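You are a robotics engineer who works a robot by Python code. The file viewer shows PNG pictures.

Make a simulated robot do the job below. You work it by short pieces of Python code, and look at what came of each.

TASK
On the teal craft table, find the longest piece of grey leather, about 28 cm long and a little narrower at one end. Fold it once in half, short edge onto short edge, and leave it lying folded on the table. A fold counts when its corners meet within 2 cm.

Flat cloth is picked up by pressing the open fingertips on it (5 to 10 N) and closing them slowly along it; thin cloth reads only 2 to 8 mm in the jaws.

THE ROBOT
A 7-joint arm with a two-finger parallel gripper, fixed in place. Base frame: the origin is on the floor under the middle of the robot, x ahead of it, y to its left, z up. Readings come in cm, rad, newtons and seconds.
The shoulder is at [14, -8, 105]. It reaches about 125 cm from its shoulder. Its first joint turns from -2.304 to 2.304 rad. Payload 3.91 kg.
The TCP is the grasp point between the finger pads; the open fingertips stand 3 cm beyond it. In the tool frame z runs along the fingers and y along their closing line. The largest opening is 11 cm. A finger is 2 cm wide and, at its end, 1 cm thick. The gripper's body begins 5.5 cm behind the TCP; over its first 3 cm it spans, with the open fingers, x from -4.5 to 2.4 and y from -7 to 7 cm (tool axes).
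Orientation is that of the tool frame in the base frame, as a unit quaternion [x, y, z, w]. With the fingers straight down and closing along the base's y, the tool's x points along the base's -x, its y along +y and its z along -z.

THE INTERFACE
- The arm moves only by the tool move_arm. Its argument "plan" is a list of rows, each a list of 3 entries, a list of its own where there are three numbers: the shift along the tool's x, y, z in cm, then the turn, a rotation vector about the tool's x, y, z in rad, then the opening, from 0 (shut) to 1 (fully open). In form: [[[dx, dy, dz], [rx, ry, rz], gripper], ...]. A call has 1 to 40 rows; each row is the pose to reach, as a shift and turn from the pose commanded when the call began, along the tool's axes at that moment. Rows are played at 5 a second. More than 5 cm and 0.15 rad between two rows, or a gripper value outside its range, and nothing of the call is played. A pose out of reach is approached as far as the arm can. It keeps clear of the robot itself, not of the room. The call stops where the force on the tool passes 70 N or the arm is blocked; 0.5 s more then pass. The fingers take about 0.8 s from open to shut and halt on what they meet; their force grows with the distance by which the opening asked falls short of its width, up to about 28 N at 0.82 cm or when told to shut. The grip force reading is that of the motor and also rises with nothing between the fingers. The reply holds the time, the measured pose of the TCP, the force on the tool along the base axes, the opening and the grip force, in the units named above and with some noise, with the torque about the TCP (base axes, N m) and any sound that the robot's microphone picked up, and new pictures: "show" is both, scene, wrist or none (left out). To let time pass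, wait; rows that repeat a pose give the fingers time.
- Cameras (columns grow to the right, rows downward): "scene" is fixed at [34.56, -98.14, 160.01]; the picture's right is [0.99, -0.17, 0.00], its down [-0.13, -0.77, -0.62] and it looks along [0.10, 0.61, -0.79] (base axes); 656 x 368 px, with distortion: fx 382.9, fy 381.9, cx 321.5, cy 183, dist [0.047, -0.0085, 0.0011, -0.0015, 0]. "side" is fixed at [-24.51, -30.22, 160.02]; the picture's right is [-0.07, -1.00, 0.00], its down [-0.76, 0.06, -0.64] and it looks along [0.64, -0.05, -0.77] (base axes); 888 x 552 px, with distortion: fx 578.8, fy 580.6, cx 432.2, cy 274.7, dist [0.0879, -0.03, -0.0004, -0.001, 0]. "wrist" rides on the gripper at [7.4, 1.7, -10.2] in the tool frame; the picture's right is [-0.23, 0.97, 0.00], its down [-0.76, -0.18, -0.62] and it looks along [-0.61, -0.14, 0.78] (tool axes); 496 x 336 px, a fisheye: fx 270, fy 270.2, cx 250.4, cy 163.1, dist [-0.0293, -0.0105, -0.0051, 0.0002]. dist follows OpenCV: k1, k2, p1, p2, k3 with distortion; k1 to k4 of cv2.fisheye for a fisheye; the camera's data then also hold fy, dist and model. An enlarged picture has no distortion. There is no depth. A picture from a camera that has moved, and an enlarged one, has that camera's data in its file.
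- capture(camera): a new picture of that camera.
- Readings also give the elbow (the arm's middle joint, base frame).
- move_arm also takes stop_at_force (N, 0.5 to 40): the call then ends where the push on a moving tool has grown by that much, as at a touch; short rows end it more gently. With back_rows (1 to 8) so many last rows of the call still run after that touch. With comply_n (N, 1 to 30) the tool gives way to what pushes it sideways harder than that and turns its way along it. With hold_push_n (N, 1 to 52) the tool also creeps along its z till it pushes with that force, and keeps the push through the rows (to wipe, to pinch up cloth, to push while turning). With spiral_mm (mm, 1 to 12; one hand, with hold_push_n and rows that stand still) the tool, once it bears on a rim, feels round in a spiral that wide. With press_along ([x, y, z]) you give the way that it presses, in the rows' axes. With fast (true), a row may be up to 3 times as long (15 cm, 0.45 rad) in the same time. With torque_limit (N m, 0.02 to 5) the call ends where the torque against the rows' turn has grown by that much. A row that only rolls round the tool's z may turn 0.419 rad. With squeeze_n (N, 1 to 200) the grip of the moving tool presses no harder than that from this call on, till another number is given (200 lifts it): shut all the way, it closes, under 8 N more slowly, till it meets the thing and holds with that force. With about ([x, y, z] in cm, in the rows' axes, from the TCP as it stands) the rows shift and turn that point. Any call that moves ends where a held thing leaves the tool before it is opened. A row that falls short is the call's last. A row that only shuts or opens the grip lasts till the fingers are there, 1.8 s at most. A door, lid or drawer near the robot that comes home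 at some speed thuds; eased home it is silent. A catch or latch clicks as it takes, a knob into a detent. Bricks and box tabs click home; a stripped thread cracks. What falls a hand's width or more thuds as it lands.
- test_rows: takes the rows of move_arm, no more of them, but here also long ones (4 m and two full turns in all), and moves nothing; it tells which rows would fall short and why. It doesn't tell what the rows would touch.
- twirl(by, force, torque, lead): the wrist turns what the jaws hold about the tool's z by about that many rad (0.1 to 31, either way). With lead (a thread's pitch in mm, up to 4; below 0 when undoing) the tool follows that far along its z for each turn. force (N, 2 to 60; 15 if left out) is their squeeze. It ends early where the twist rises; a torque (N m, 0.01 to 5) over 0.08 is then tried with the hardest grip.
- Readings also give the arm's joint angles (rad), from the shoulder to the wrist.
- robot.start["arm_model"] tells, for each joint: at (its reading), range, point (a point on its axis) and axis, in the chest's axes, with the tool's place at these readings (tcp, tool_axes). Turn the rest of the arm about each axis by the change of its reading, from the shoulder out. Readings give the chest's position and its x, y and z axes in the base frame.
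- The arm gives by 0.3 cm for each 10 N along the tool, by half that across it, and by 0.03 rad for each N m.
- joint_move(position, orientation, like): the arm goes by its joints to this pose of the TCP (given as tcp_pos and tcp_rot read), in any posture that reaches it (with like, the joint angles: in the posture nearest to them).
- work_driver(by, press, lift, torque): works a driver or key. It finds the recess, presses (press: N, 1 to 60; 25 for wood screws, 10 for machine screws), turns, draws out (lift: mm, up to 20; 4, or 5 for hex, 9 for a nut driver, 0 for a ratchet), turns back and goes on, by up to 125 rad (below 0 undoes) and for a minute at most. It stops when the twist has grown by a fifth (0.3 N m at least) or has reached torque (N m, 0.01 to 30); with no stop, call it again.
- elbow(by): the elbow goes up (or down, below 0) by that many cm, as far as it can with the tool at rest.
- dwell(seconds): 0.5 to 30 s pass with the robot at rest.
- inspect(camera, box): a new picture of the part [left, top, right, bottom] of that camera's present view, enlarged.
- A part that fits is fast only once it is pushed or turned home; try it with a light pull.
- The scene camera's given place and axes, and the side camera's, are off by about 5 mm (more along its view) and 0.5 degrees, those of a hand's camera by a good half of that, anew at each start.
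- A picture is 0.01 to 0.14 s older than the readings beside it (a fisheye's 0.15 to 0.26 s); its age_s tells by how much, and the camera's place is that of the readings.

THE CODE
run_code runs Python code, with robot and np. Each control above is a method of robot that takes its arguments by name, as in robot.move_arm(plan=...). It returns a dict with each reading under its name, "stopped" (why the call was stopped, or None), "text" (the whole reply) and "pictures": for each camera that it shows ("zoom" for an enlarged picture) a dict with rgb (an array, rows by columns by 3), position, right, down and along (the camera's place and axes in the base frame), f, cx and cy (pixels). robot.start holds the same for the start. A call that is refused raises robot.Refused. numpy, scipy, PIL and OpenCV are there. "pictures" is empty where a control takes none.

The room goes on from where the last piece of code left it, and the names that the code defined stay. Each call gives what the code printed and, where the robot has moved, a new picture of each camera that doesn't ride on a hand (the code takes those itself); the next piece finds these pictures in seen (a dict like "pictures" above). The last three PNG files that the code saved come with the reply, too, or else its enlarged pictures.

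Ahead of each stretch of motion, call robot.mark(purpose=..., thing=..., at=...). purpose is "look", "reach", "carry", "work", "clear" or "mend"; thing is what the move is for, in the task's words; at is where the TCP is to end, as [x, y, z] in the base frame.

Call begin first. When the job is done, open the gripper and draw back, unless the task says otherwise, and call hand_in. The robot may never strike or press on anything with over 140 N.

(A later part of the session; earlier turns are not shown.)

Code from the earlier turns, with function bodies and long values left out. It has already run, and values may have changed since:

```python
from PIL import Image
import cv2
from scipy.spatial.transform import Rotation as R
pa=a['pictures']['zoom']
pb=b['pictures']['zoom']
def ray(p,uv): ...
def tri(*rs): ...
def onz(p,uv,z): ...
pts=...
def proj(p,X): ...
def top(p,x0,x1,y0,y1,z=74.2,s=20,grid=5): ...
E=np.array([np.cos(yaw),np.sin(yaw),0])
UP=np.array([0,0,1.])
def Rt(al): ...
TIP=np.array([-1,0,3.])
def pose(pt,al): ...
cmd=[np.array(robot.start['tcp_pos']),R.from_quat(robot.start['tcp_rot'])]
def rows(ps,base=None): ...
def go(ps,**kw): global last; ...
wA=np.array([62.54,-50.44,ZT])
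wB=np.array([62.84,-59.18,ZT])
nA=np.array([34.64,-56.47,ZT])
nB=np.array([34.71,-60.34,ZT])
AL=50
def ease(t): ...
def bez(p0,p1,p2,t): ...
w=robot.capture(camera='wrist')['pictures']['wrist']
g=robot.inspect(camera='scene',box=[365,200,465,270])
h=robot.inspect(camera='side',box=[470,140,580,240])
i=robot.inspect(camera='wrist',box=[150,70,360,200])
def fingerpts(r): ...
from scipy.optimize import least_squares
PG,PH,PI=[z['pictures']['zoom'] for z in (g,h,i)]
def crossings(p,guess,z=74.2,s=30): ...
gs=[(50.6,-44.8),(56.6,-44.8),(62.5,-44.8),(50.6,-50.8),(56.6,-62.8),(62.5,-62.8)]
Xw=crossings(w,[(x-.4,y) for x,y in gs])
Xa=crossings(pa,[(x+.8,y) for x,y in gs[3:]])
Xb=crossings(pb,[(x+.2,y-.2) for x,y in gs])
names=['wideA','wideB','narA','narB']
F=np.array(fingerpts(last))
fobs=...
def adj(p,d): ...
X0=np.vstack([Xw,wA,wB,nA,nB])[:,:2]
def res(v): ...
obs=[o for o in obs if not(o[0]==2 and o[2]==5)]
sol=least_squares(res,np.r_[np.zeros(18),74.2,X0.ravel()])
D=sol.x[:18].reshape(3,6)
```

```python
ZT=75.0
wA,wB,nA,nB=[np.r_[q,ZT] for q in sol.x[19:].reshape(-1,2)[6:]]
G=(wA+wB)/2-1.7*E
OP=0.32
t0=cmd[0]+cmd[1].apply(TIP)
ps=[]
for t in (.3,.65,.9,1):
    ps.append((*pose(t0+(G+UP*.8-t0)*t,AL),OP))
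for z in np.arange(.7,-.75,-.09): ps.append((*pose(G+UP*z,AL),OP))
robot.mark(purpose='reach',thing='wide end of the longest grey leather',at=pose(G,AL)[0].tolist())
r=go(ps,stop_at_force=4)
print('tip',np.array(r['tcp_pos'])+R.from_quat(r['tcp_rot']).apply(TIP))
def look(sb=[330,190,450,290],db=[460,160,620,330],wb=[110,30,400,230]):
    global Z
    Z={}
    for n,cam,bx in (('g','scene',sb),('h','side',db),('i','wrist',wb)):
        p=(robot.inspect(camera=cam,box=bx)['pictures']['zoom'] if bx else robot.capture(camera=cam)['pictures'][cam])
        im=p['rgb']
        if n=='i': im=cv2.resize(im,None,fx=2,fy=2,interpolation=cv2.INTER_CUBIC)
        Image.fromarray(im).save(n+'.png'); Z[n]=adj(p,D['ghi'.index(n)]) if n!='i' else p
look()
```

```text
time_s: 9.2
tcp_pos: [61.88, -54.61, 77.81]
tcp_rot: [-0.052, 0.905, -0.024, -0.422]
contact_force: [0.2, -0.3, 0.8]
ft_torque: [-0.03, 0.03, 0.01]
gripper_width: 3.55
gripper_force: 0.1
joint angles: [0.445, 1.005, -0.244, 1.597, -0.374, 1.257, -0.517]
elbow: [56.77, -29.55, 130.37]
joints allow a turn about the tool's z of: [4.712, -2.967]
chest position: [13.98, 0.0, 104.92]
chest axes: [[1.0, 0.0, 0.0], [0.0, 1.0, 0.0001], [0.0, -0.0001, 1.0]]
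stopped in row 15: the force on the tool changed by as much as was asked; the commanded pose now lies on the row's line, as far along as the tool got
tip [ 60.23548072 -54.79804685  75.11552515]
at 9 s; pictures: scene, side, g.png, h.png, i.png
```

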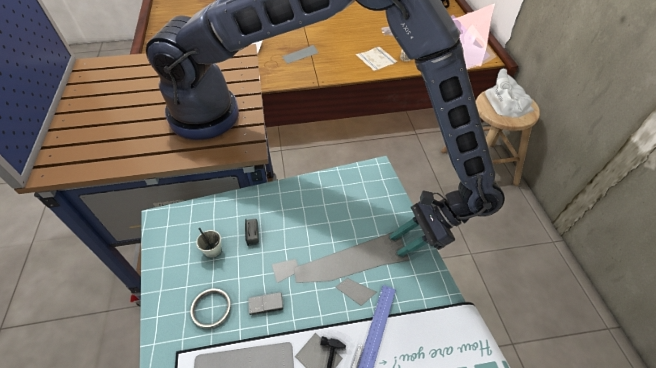

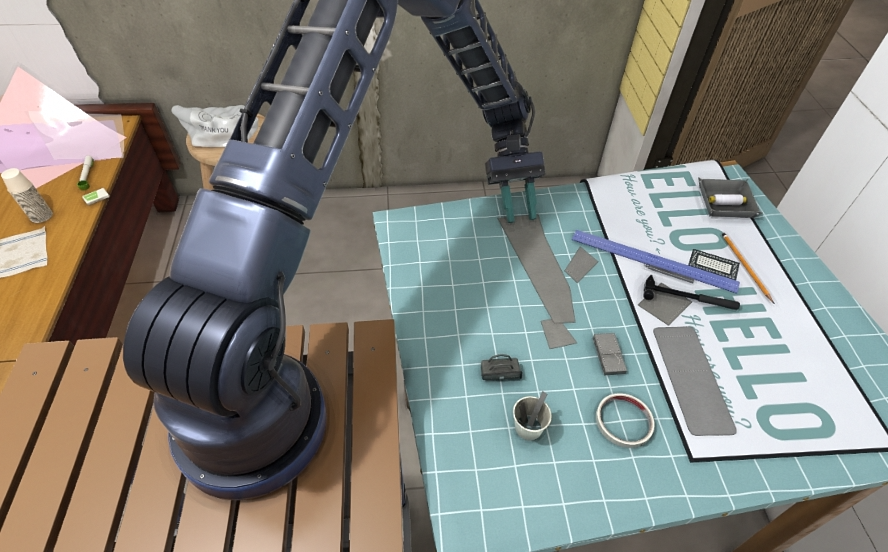

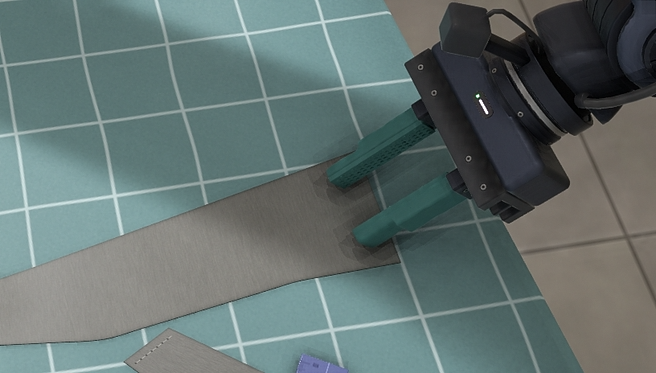

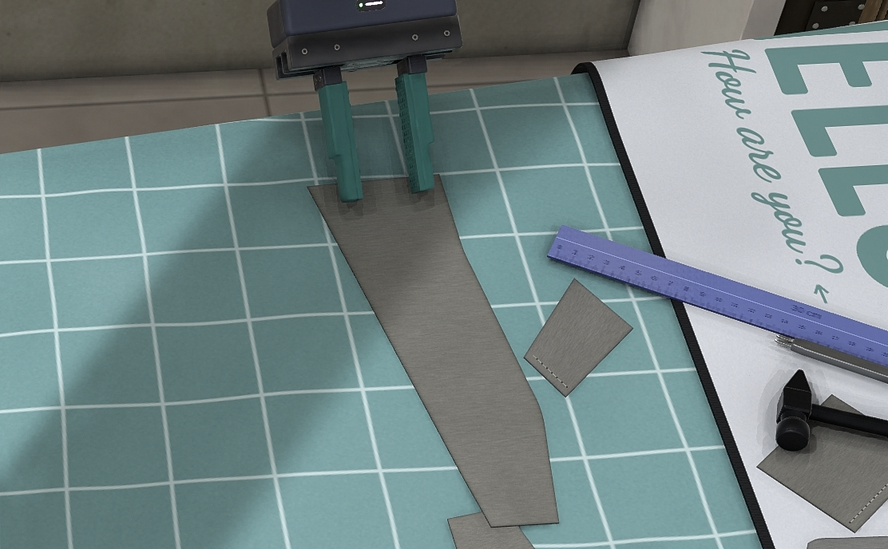

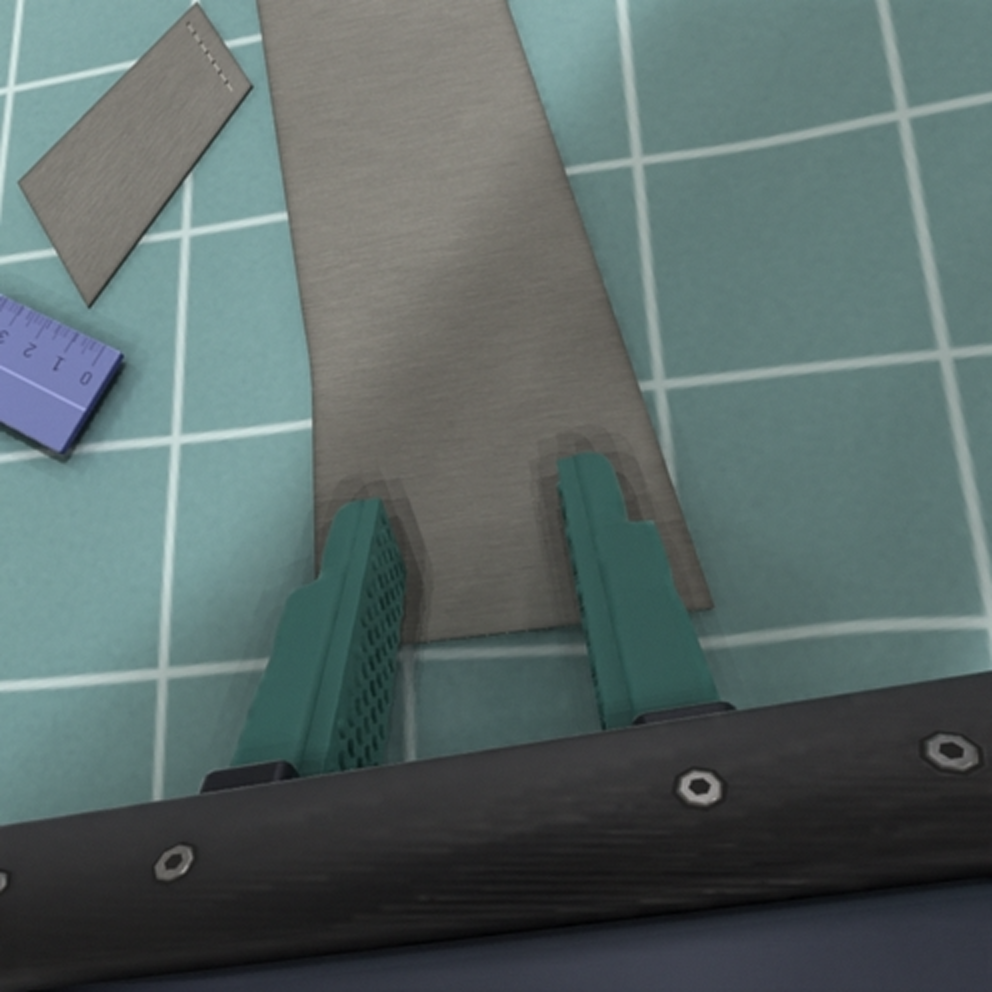

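```python
robot.mark(purpose='reach',thing='wide end of the longest grey leather',at=(cmd[0]-UP*.2).tolist())
r=go([(cmd[0]-UP*.19,cmd[1],OP)]*3)
fz=r['contact_force'][2]
dz=float(np.clip((7.5-fz)*0.028,-.1,.2)) if not 5.5<fz<10 else 0
pz=cmd[0]-UP*dz
print('dz',dz)
ps=[(pz,cmd[1],g_) for g_ in np.linspace(OP,0,11)[1:]]+[(pz,cmd[1],0)]*2
if dz: ps=[(pz,cmd[1],OP)]+ps
if fz>2: r=go(ps)
look()
```

```text
time_s: 9.9
tcp_pos: [61.93, -54.63, 77.79]
tcp_rot: [-0.051, 0.904, -0.024, -0.425]
contact_force: [-0.6, 0.9, 8.2]
mean force: [-2.08, 0.31, 6.57]
ft_torque: [-0.06, 0.17, -0.05]
gripper_width: 3.55
gripper_force: 0.0
joint angles: [0.445, 1.009, -0.244, 1.593, -0.374, 1.262, -0.515]
elbow: [57.02, -29.79, 130.36]
joints allow a turn about the tool's z of: [4.538, -2.967]
chest position: [13.96, 0.01, 104.92]
chest axes: [[1.0, 0.0, 0.0001], [0.0, 1.0, 0.0], [-0.0001, 0.0, 1.0]]
dz 0
time_s: 18.7
tcp_pos: [61.82, -54.68, 77.79]
tcp_rot: [-0.05, 0.904, -0.022, -0.425]
contact_force: [-0.4, 0.2, 8.1]
mean force: [-0.72, 0.31, 7.4]
ft_torque: [0.0, 0.15, -0.02]
gripper_width: 0.0
gripper_force: 1.4
joint angles: [0.445, 1.009, -0.244, 1.592, -0.37, 1.265, -0.515]
elbow: [56.75, -29.69, 129.87]
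joints allow a turn about the tool's z of: [4.538, -2.967]
chest position: [13.97, 0.01, 104.92]
chest axes: [[1.0, 0.0, 0.0001], [0.0, 1.0, 0.0], [-0.0001, 0.0, 1.0]]
at 19 s; pictures: scene, side, g.png, h.png, i.png
```

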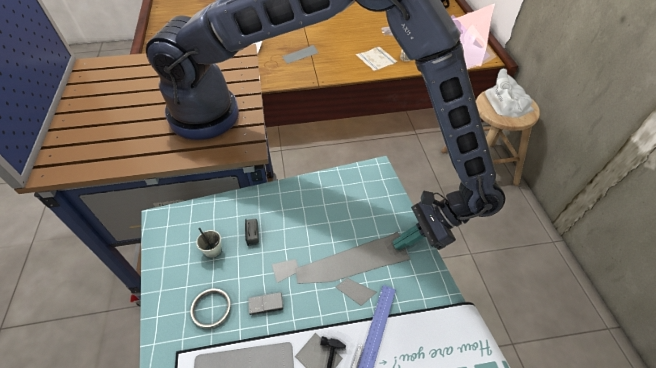

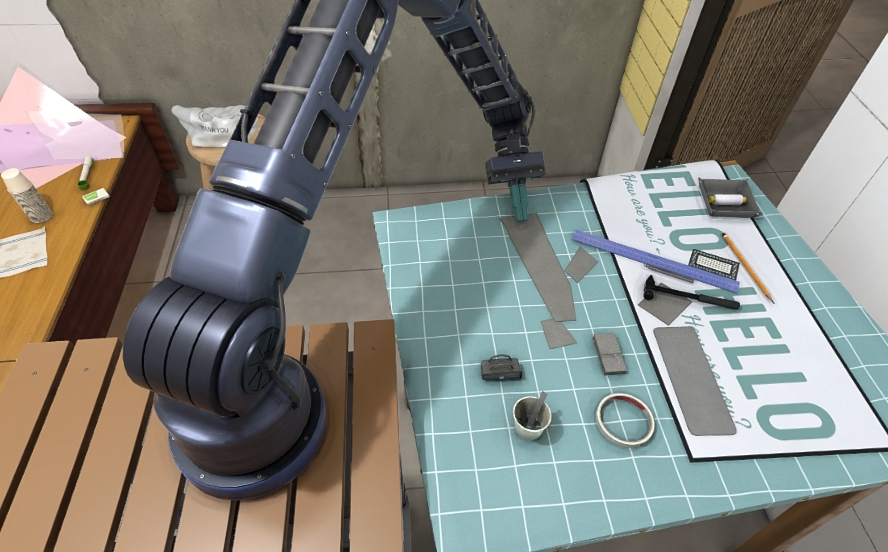

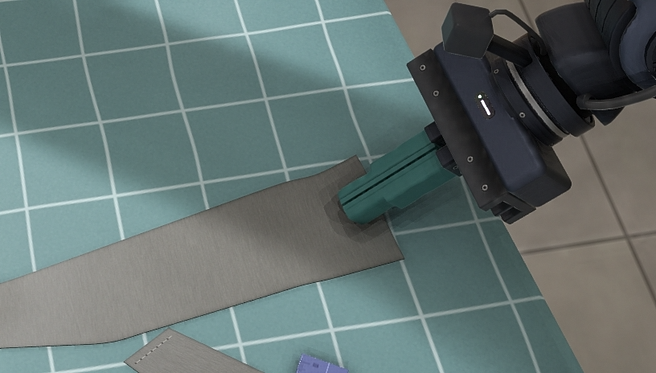

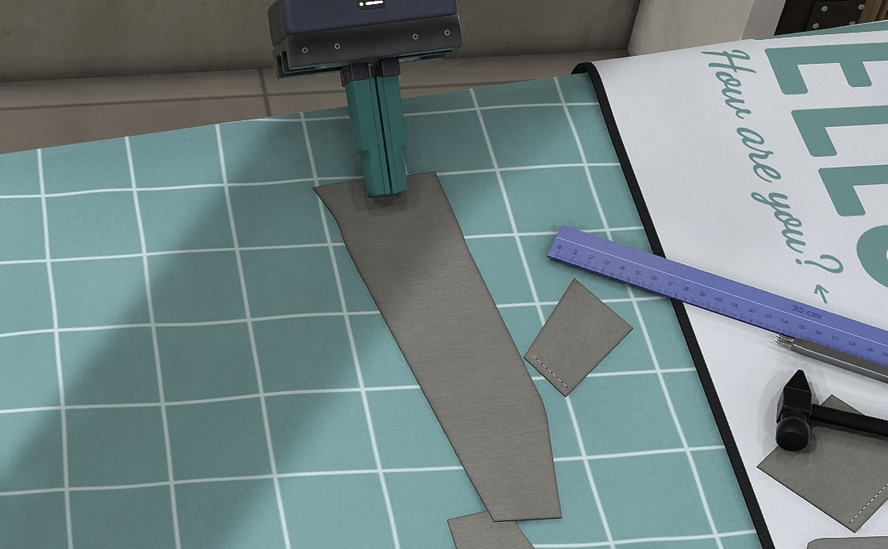

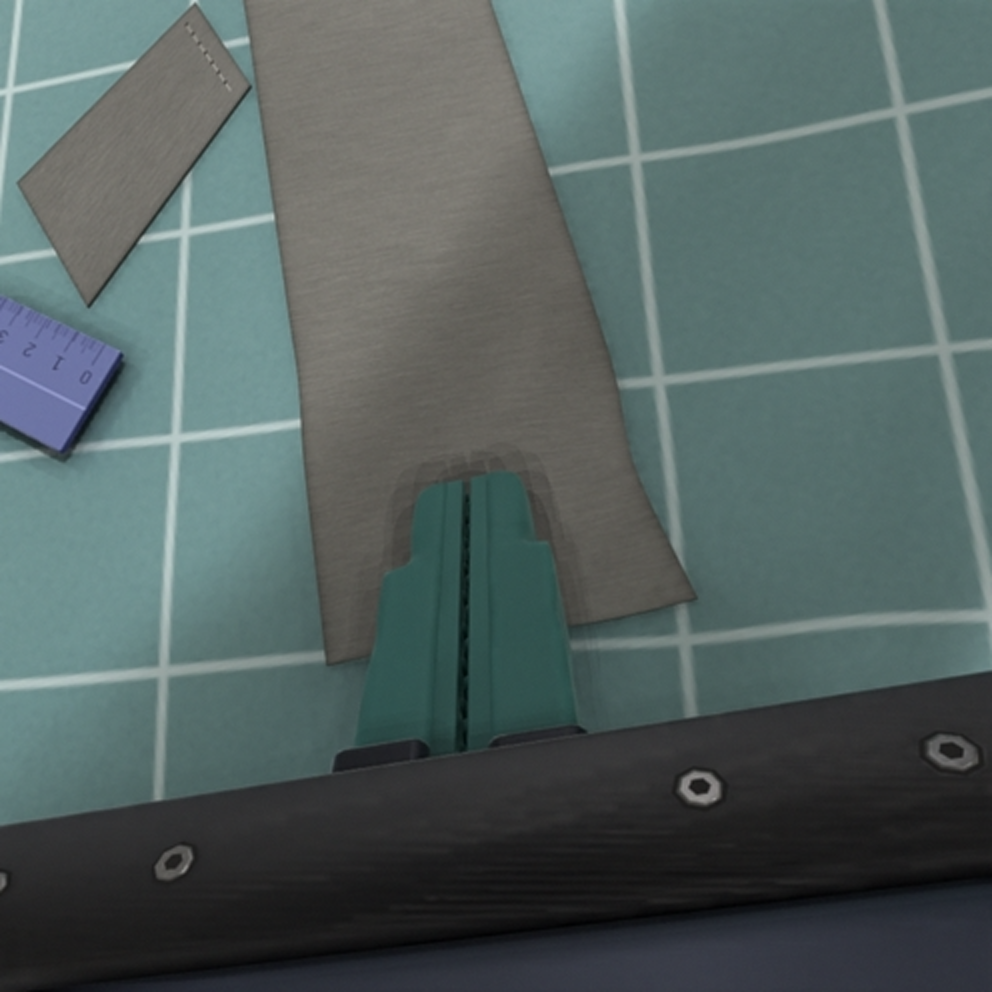

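```python
sc1=adj(robot.inspect(camera='scene',box=[365,220,435,275])['pictures']['zoom'],D[0])
sd1=adj(robot.inspect(camera='side',box=[485,195,565,260])['pictures']['zoom'],D[1])
Image.fromarray(sc1['rgb']).save('g.png');Image.fromarray(sd1['rgb']).save('h.png')
w1=adj(Z['i'],D[2])
A0=top(adj(pb,D[1]),30,68,-65,-47,z=75.05,s=25); A1=top(Z['h'],30,68,-65,-47,z=75.05,s=25); A2=top(w1,30,68,-65,-47,z=75.05,s=25)
Image.fromarray(np.vstack([A0,A1,A2])).save('t.png')
```

```text
at 19 s; pictures: g.png, h.png, t.png
```

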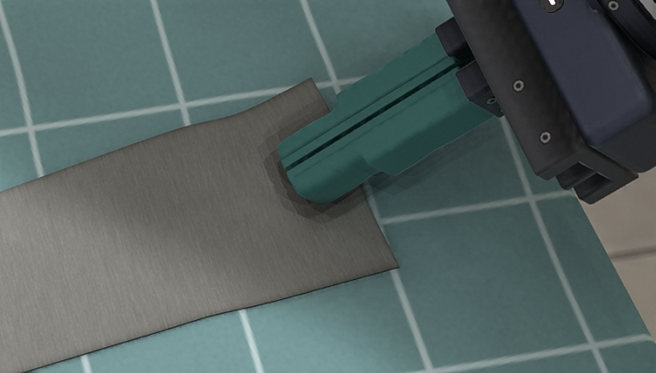

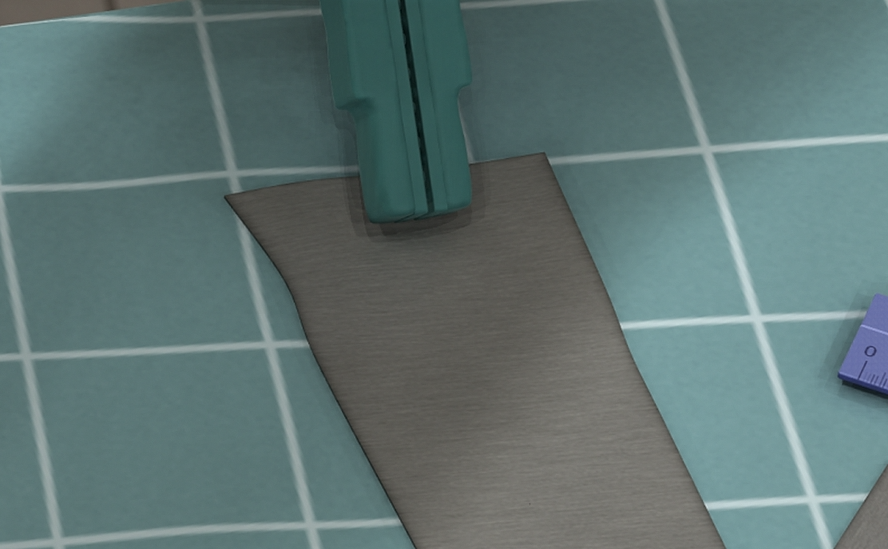

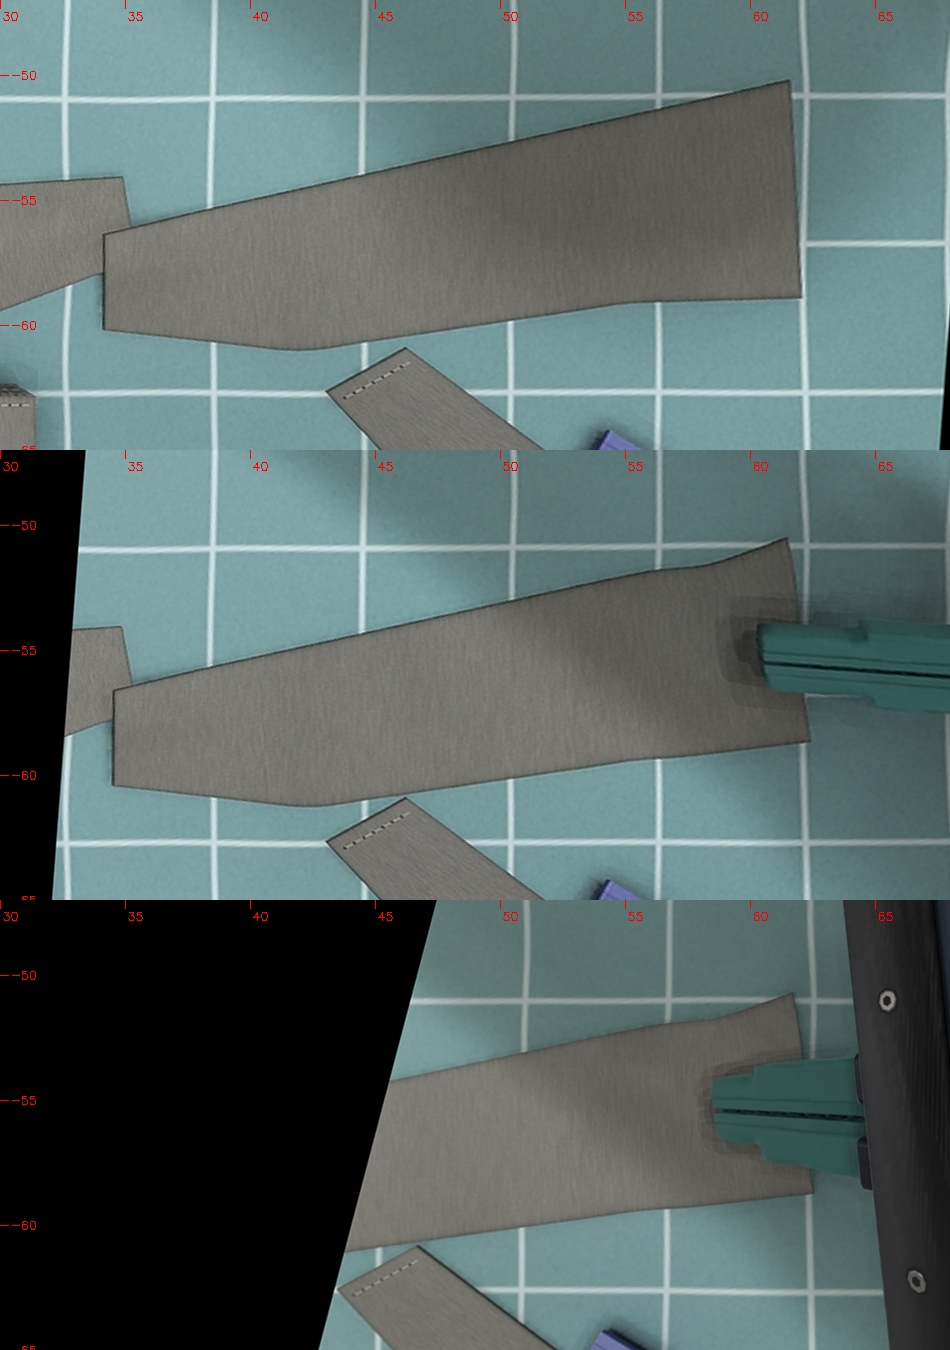

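```python
s=40; x0,x1,y0,y1=50,64,-61,-49
B0=top(adj(PI,D[2]),x0,x1,y0,y1,z=75.05,s=s,grid=0); B1=top(w1,x0,x1,y0,y1,z=75.05,s=s,grid=0)
def hp(im):
    g_=im[...,0].astype(np.float32); return np.clip((g_-cv2.GaussianBlur(g_,(0,0),6))*22+128,0,255).astype(np.uint8)
H0,H1=hp(B0),hp(B1)
Image.fromarray(np.hstack([H0,H1])).save('t.png')
# outline of the two long edges, before and after (side camera)
def edges(p):
    im=top(p,33,64,-63,-48,z=75.05,s=40,grid=0).astype(float); m=cv2.GaussianBlur(im[...,1]-im[...,0],(0,0),1.5)<14
    out=[]
    for x in np.arange(35.5,61.6,.5):
        col=m[:,int((x-33)*40)]; c0=int((-48-(-58.3+(x-34.2)*.133))*40); 
        if x>59.5: c0a=int((-48+52.5)*40); c0b=int((-48+58)*40)
        else: c0a=c0b=c0
        a_=c0a
        while a_>0 and col[a_]: a_-=1
        b_=c0b
        while b_<len(col)-1 and col[b_]: b_+=1
        out.append((x,-48-a_/40,-48-b_/40))
    return np.array(out)
e0=edges(adj(pb,D[1])); e1=edges(Z['h'])
print(np.c_[e0,e1[:,1:]-e0[:,1:]].round(2))
```

```text
[[ 3.550e+01 -5.600e+01 -6.032e+01 -3.300e-01 -2.000e-01]
 [ 3.600e+01 -5.588e+01 -6.038e+01 -3.300e-01 -2.000e-01]
 [ 3.650e+01 -5.578e+01 -6.045e+01 -3.300e-01 -1.700e-01]
 [ 3.700e+01 -5.565e+01 -6.050e+01 -3.300e-01 -2.000e-01]
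 [ 3.750e+01 -5.552e+01 -6.055e+01 -3.300e-01 -2.000e-01]
 [ 3.800e+01 -5.542e+01 -6.060e+01 -3.300e-01 -2.000e-01]
 [ 3.850e+01 -5.528e+01 -6.070e+01 -3.300e-01 -2.200e-01]
 [ 3.900e+01 -5.520e+01 -6.072e+01 -3.200e-01 -2.000e-01]
 [ 3.950e+01 -5.508e+01 -6.078e+01 -3.200e-01 -2.000e-01]
 [ 4.000e+01 -5.498e+01 -6.085e+01 -3.200e-01 -2.000e-01]
 [ 4.050e+01 -5.485e+01 -6.090e+01 -3.500e-01 -2.000e-01]
 [ 4.100e+01 -5.475e+01 -6.095e+01 -3.300e-01 -2.200e-01]
 [ 4.150e+01 -5.465e+01 -6.100e+01 -3.300e-01 -2.300e-01]
 [ 4.200e+01 -5.452e+01 -6.100e+01 -3.300e-01 -2.500e-01]
 [ 4.250e+01 -5.442e+01 -6.098e+01 -3.300e-01 -2.700e-01]
 [ 4.300e+01 -5.430e+01 -6.092e+01 -3.500e-01 -3.000e-01]
 [ 4.350e+01 -5.420e+01 -6.085e+01 -3.200e-01 -3.000e-01]
 [ 4.400e+01 -5.408e+01 -6.078e+01 -3.500e-01 -3.000e-01]
 [ 4.450e+01 -5.390e+01 -6.072e+01 -3.500e-01 -3.200e-01]
 [ 4.500e+01 -5.385e+01 -6.062e+01 -3.500e-01 -3.000e-01]
 [ 4.550e+01 -5.375e+01 -6.055e+01 -3.500e-01 -3.000e-01]
 [ 4.600e+01 -5.362e+01 -6.048e+01 -3.500e-01 -3.200e-01]
 [ 4.650e+01 -5.350e+01 -6.040e+01 -3.800e-01 -3.000e-01]
 [ 4.700e+01 -5.340e+01 -6.032e+01 -3.500e-01 -3.000e-01]
 [ 4.750e+01 -5.328e+01 -6.025e+01 -3.800e-01 -3.300e-01]
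 [ 4.800e+01 -5.318e+01 -6.018e+01 -3.800e-01 -3.300e-01]
 [ 4.850e+01 -5.305e+01 -6.010e+01 -3.800e-01 -3.200e-01]
 [ 4.900e+01 -5.295e+01 -6.002e+01 -3.500e-01 -3.300e-01]
 [ 4.950e+01 -5.282e+01 -5.995e+01 -3.800e-01 -3.200e-01]
 [ 5.000e+01 -5.272e+01 -5.988e+01 -3.500e-01 -3.300e-01]
 [ 5.050e+01 -5.252e+01 -5.982e+01 -3.800e-01 -3.200e-01]
 [ 5.100e+01 -5.250e+01 -5.972e+01 -3.500e-01 -3.200e-01]
 [ 5.150e+01 -5.238e+01 -5.965e+01 -3.800e-01 -3.300e-01]
 [ 5.200e+01 -5.228e+01 -5.958e+01 -3.500e-01 -3.200e-01]
 [ 5.250e+01 -5.215e+01 -5.950e+01 -3.800e-01 -3.300e-01]
 [ 5.300e+01 -5.205e+01 -5.942e+01 -3.500e-01 -3.300e-01]
 [ 5.350e+01 -5.192e+01 -5.935e+01 -3.800e-01 -3.200e-01]
 [ 5.400e+01 -5.182e+01 -5.928e+01 -3.500e-01 -3.300e-01]
 [ 5.450e+01 -5.170e+01 -5.920e+01 -3.800e-01 -3.200e-01]
 [ 5.500e+01 -5.160e+01 -5.915e+01 -3.800e-01 -3.000e-01]
 [ 5.550e+01 -5.150e+01 -5.910e+01 -3.800e-01 -3.000e-01]
 [ 5.600e+01 -5.138e+01 -5.910e+01 -4.000e-01 -2.500e-01]
 [ 5.650e+01 -5.125e+01 -5.908e+01 -4.500e-01 -2.500e-01]
 [ 5.700e+01 -5.115e+01 -5.905e+01 -5.200e-01 -2.500e-01]
 [ 5.750e+01 -5.102e+01 -5.902e+01 -6.000e-01 -2.300e-01]
 [ 5.800e+01 -5.085e+01 -5.902e+01 -7.300e-01 -1.800e-01]
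 [ 5.850e+01 -5.075e+01 -5.902e+01 -7.300e-01 -1.200e-01]
 [ 5.900e+01 -5.068e+01 -5.900e+01 -6.500e-01 -1.000e-01]
 [ 5.950e+01 -5.060e+01 -5.900e+01 -5.500e-01 -2.000e-02]
 [ 6.000e+01 -5.048e+01 -5.898e+01 -4.800e-01  0.000e+00]
 [ 6.050e+01 -5.038e+01 -5.895e+01 -3.500e-01  3.000e-02]
 [ 6.100e+01 -5.028e+01 -5.895e+01 -3.300e-01  1.000e-01]
 [ 6.150e+01 -5.020e+01 -5.892e+01 -3.200e-01  1.000e-01]]
at 19 s; pictures: t.png
```

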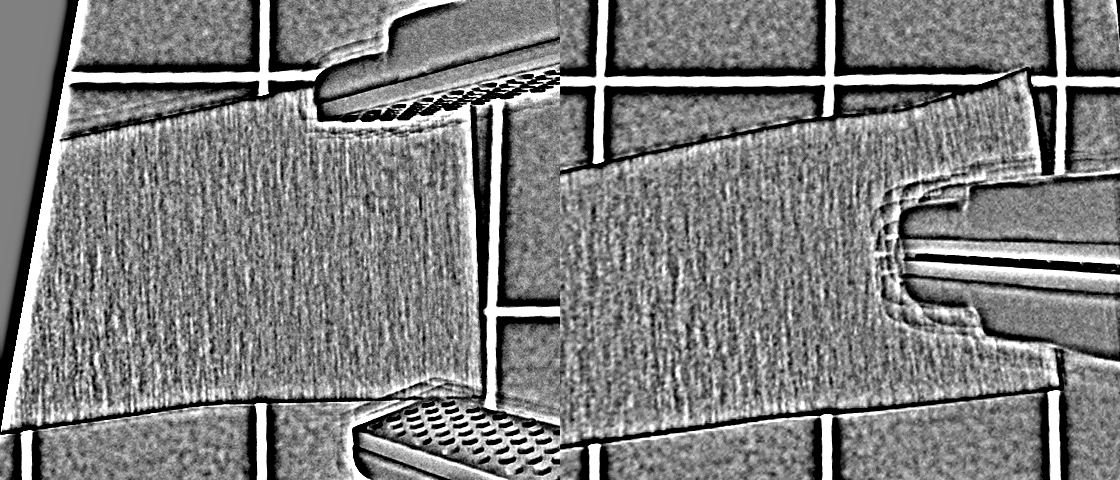

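```python
def band(im):
    g_=im[...,0].astype(np.float32); return cv2.GaussianBlur(g_,(0,0),1)-cv2.GaussianBlur(g_,(0,0),5)
F0,F1=band(B0),band(B1)
np.set_printoptions(linewidth=220,suppress=True)
xs=np.arange(53,61.6,.7); ys=np.arange(-51.8,-59,-.6)
U=np.full((len(ys),len(xs)),np.nan);V=U.copy()
for a_,y in enumerate(ys):
  for b_,x in enumerate(xs):
    u=int((x-x0)*s);v=int((y1-y)*s)
    T=F0[v-14:v+14,u-16:u+16]; Sx=F1[max(v-44,0):v+54,u-44:u+50]
    m=cv2.matchTemplate(Sx,T,cv2.TM_CCOEFF_NORMED); _,mx,_,loc=cv2.minMaxLoc(m)
    if mx>.55: U[a_,b_]=(loc[0]-28)/s; V[a_,b_]=-(loc[1]+max(v-44,0)-(v-14))/s
print(xs.round(1)); print(np.c_[ys,U].round(2)); print(np.c_[ys,V].round(2))
```

```text
[53.  53.7 54.4 55.1 55.8 56.5 57.2 57.9 58.6 59.3 60.  60.7 61.4]
[[-51.8   -0.05  -0.35   0.55   0.5   -0.55  -0.28   0.45    nan  -0.7     nan    nan    nan    nan]
 [-52.4    0.55   0.52   0.52   0.52   0.5    0.48   0.42    nan    nan    nan    nan    nan   0.22]
 [-53.     0.55   0.52   0.52   0.5    0.48   0.45   0.38    nan    nan    nan    nan    nan   0.1 ]
 [-53.6    0.55   0.52   0.52   0.48   0.45   0.42   0.38    nan    nan    nan    nan    nan   0.75]
 [-54.2    0.55   0.52   0.52   0.48   0.42   0.4    0.35    nan    nan    nan    nan    nan    nan]
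 [-54.8    0.55   0.52   0.5    0.48   0.42   0.38    nan    nan    nan    nan    nan    nan    nan]
 [-55.4    0.55   0.52   0.5    0.45   0.4    0.35   0.32    nan    nan    nan    nan    nan    nan]
 [-56.     0.55   0.52   0.5    0.45   0.4    0.35   0.32    nan    nan    nan    nan    nan    nan]
 [-56.6    0.52   0.52   0.5    0.45   0.4    0.35   0.32    nan    nan    nan    nan    nan    nan]
 [-57.2    0.52   0.52   0.5    0.45   0.4    0.38   0.35   0.35    nan    nan    nan    nan    nan]
 [-57.8    0.52   0.52   0.5    0.48   0.42   0.4    0.4    0.38   0.38   0.35    nan    nan    nan]
 [-58.4    0.52   0.52   0.5    0.48   0.48   0.45   0.42   0.42   0.4    0.4     nan    nan   0.38]
 [-59.     0.52   0.52   0.52   0.5    0.02   0.15   0.1    0.48   0.45   0.45    nan    nan    nan]]
[[-51.8   -0.55  -0.55  -0.38  -0.4   -0.65  -0.57  -0.6     nan   0.15    nan    nan    nan    nan]
 [-52.4   -0.38  -0.38  -0.38  -0.38  -0.4   -0.48  -0.55    nan    nan    nan    nan    nan  -0.42]
 [-53.    -0.35  -0.35  -0.35  -0.38  -0.4   -0.45  -0.55    nan    nan    nan    nan    nan   0.7 ]
 [-53.6   -0.32  -0.35  -0.38  -0.38  -0.4   -0.45  -0.5     nan    nan    nan    nan    nan   0.57]
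 [-54.2   -0.32  -0.35  -0.35  -0.35  -0.38  -0.42  -0.48    nan    nan    nan    nan    nan    nan]
 [-54.8   -0.32  -0.32  -0.35  -0.35  -0.38  -0.42    nan    nan    nan    nan    nan    nan    nan]
 [-55.4   -0.32  -0.32  -0.35  -0.35  -0.35  -0.38  -0.4     nan    nan    nan    nan    nan    nan]
 [-56.    -0.32  -0.32  -0.35  -0.35  -0.35  -0.35  -0.38    nan    nan    nan    nan    nan    nan]
 [-56.6   -0.32  -0.32  -0.32  -0.32  -0.32  -0.32  -0.3     nan    nan    nan    nan    nan    nan]
 [-57.2   -0.3   -0.32  -0.32  -0.32  -0.32  -0.3   -0.28  -0.22    nan    nan    nan    nan    nan]
 [-57.8   -0.3   -0.3   -0.32  -0.32  -0.3   -0.28  -0.25  -0.2   -0.12  -0.05    nan    nan    nan]
 [-58.4   -0.3   -0.3   -0.32  -0.3   -0.3   -0.28  -0.22  -0.18  -0.1   -0.05    nan    nan   0.18]
 [-59.    -0.28  -0.28  -0.28  -0.3   -0.32  -0.28  -0.25  -0.15  -0.1   -0.02    nan    nan    nan]]
at 19 s; pictures: none, as the robot has not moved
```

```python
G=np.array([60.55,-54.9,ZT])
OP=0.87
robot.mark(purpose='mend',thing='wide end of the longest grey leather',at=pose(G+UP*.8,AL)[0].tolist())
t0=cmd[0]+cmd[1].apply(TIP); print(t0)
ps=[(*pose(t0+UP*.7,AL),0),(*pose((t0+G)/2+UP*1.1,AL),.3),(*pose(G+UP*1.1,AL),.6),(*pose(G+UP*.95,AL),OP),(*pose(G+UP*.8,AL),OP)]
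r=go(ps)
look()
w1=adj(Z['i'],D[2])
im=top(w1,50,66,-62,-47,z=75.05,s=50)
for P in fingerpts(r)[0:2]+fingerpts(r)[4:6]: cv2.circle(im,(int((P[0]-50)*50),int((-47-P[1])*50)),4,(255,0,0),-1)
Image.fromarray(im).save('t.png')
```

```text
[ 60.23548072 -54.79804685  74.92552515]
time_s: 20.0
tcp_pos: [62.16, -54.55, 78.62]
tcp_rot: [-0.048, 0.906, -0.022, -0.421]
contact_force: [-0.3, -0.4, 0.1]
ft_torque: [-0.02, 0.0, -0.05]
gripper_width: 9.61
gripper_force: 0.0
joint angles: [0.445, 0.997, -0.244, 1.592, -0.368, 1.271, -0.518]
elbow: [56.78, -29.66, 130.9]
joints allow a turn about the tool's z of: [4.712, -2.967]
chest position: [13.98, 0.0, 104.92]
chest axes: [[1.0, 0.0, -0.0001], [0.0, 1.0, 0.0001], [0.0001, -0.0001, 1.0]]
at 20 s; pictures: scene, side, h.png, i.png, t.png
```

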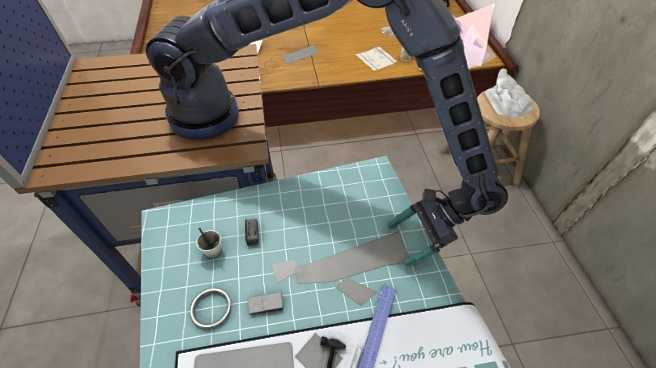

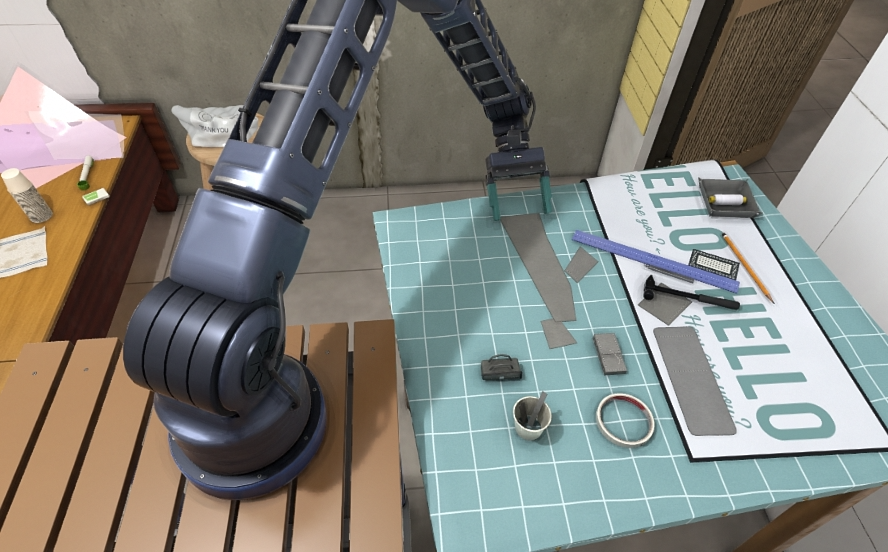

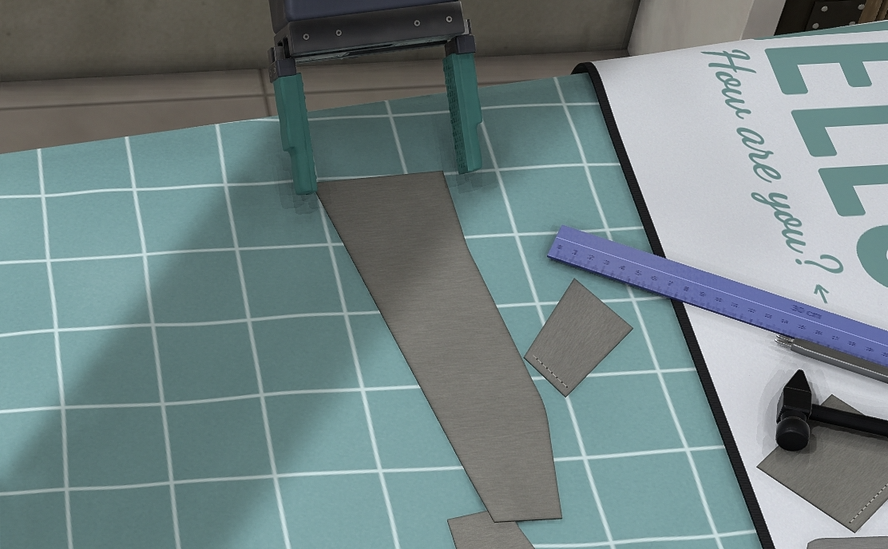

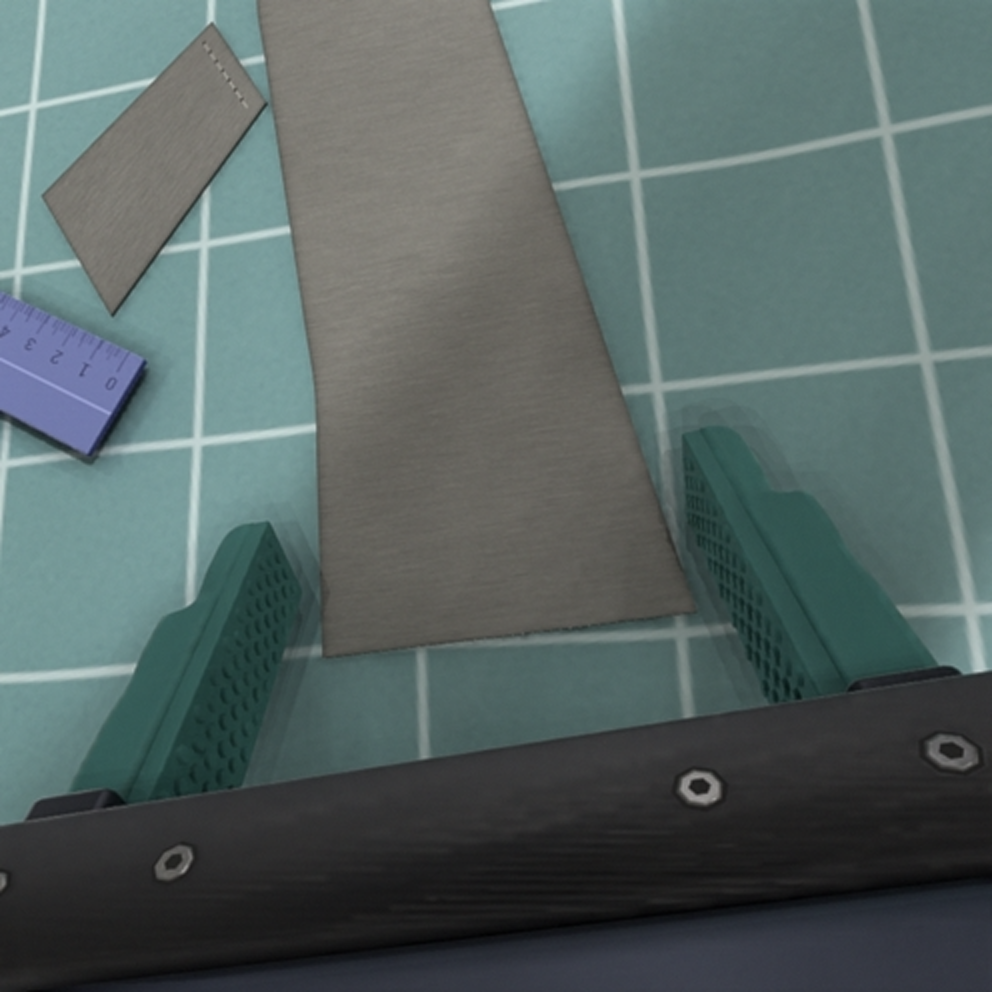

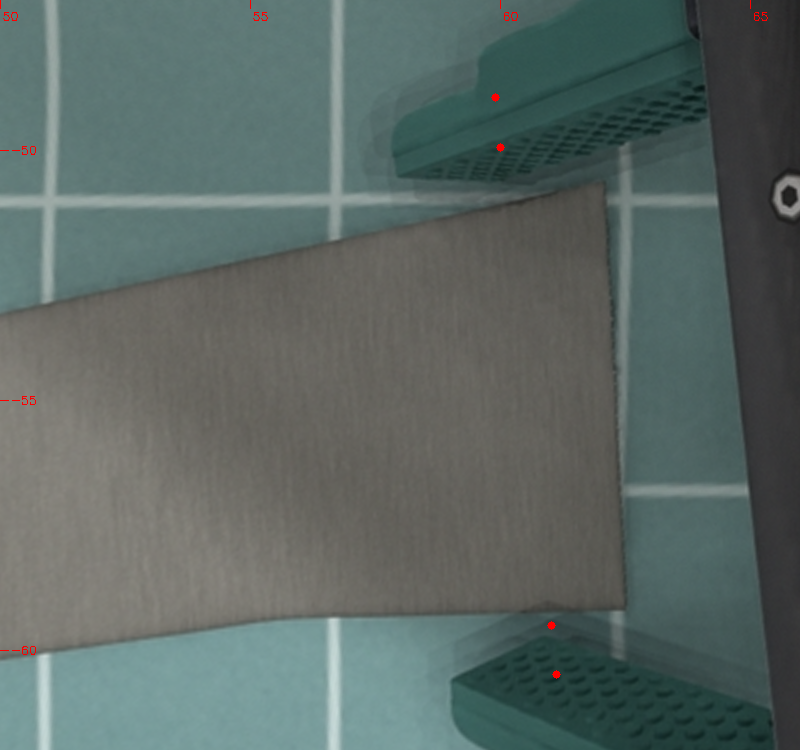

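```python
G=np.array([60.8,-55.25,ZT])
robot.mark(purpose='mend',thing='wide end of the longest grey leather',at=pose(G-UP*.2,AL)[0].tolist())
ps=[(*pose(G+UP*z,AL),OP) for z in (.5,.25,.05,-.08,-.18,-.18,-.18)]
r=go(ps)
fz=r['mean force'][2] if 'mean force' in r else r['contact_force'][2]
dz=float(np.clip((6.5-fz)*0.028,-.15,.22)) if not 5<fz<9 else 0
pz=cmd[0]-UP*dz; print('dz',dz)
ps=[(pz,cmd[1],g_) for g_ in (.82,.77,.73,.69,.65,.60)]
if dz: ps=[(pz,cmd[1],OP)]+ps
r=go(ps)
look()
```

```text
time_s: 21.4
tcp_pos: [62.38, -55.15, 77.68]
tcp_rot: [-0.049, 0.905, -0.023, -0.422]
contact_force: [-0.8, 0.3, 3.9]
mean force: [-0.72, 0.68, 2.92]
ft_torque: [-0.04, 0.09, 0.03]
gripper_width: 9.6
gripper_force: 0.0
joint angles: [0.449, 1.016, -0.244, 1.574, -0.368, 1.269, -0.518]
elbow: [56.87, -30.06, 130.05]
joints allow a turn about the tool's z of: [4.538, -2.967]
chest position: [13.97, 0.01, 104.92]
chest axes: [[1.0, 0.0, 0.0], [0.0, 1.0, 0.0], [0.0, 0.0, 1.0]]
dz 0.10024000000000001
time_s: 24.3
tcp_pos: [62.43, -55.08, 77.71]
tcp_rot: [-0.048, 0.905, -0.023, -0.422]
contact_force: [0.5, 2.6, 8.3]
mean force: [0.18, 0.59, 7.18]
ft_torque: [0.02, 0.1, 0.03]
gripper_width: 6.62
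gripper_force: 1.9
joint angles: [0.449, 1.016, -0.244, 1.574, -0.368, 1.269, -0.518]
elbow: [56.87, -30.06, 130.05]
joints allow a turn about the tool's z of: [4.538, -2.967]
chest position: [13.97, 0.02, 104.92]
chest axes: [[1.0, 0.0, 0.0], [0.0, 1.0, -0.0001], [0.0, 0.0001, 1.0]]
at 24 s; pictures: scene, side, g.png, h.png, i.png
```

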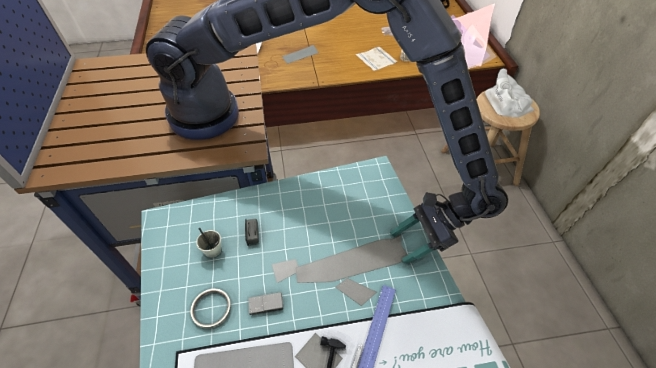

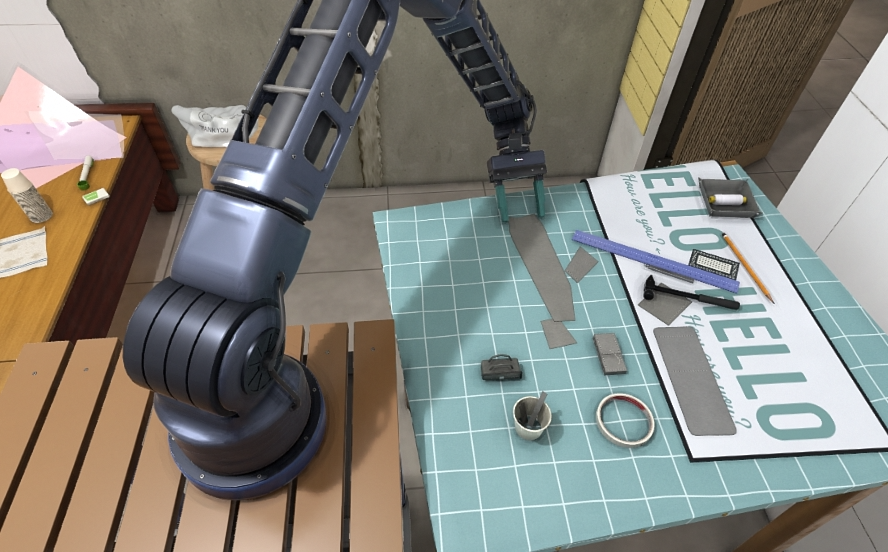

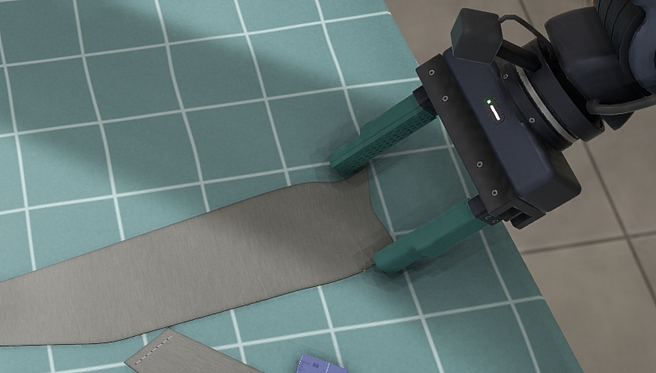

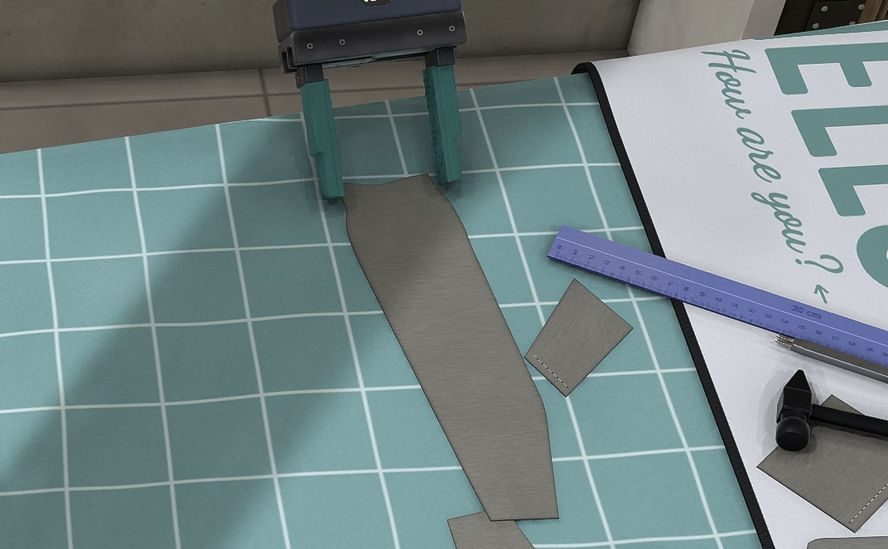

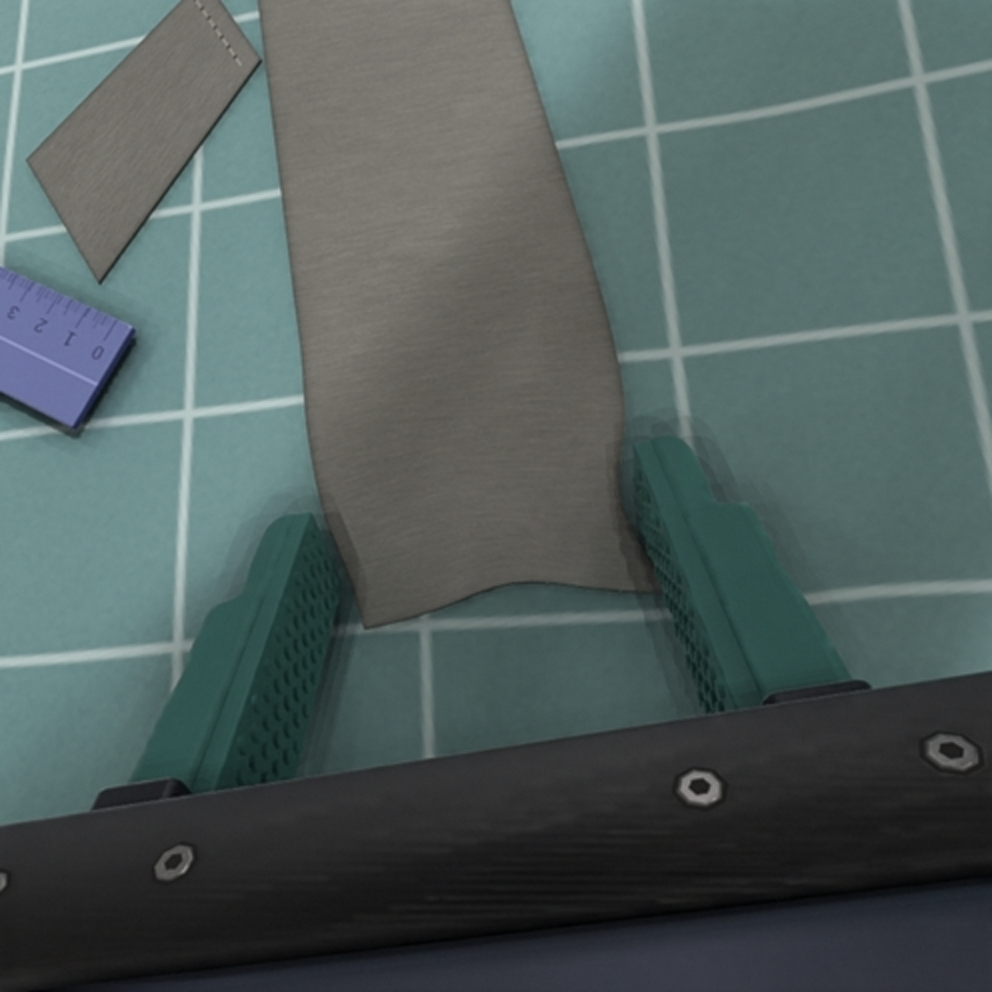

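```python
r=go([(cmd[0],cmd[1],g_) for g_ in (.55,.5,.45,.4,.35)])
look(sb=[365,215,445,280],db=[480,185,570,265])
```

```text
time_s: 26.7
tcp_pos: [62.46, -55.1, 77.71]
tcp_rot: [-0.048, 0.904, -0.023, -0.423]
contact_force: [1.9, -0.2, 7.7]
mean force: [1.48, 0.72, 7.72]
ft_torque: [-0.02, 0.1, 0.01]
gripper_width: 3.73
gripper_force: 0.2
joint angles: [0.447, 1.018, -0.244, 1.573, -0.368, 1.272, -0.518]
elbow: [57.1, -29.74, 129.85]
joints allow a turn about the tool's z of: [4.538, -2.967]
chest position: [13.97, 0.01, 104.92]
chest axes: [[1.0, 0.0, 0.0], [0.0, 1.0, 0.0], [0.0, 0.0, 1.0]]
at 27 s; pictures: scene, side, g.png, h.png, i.png
```

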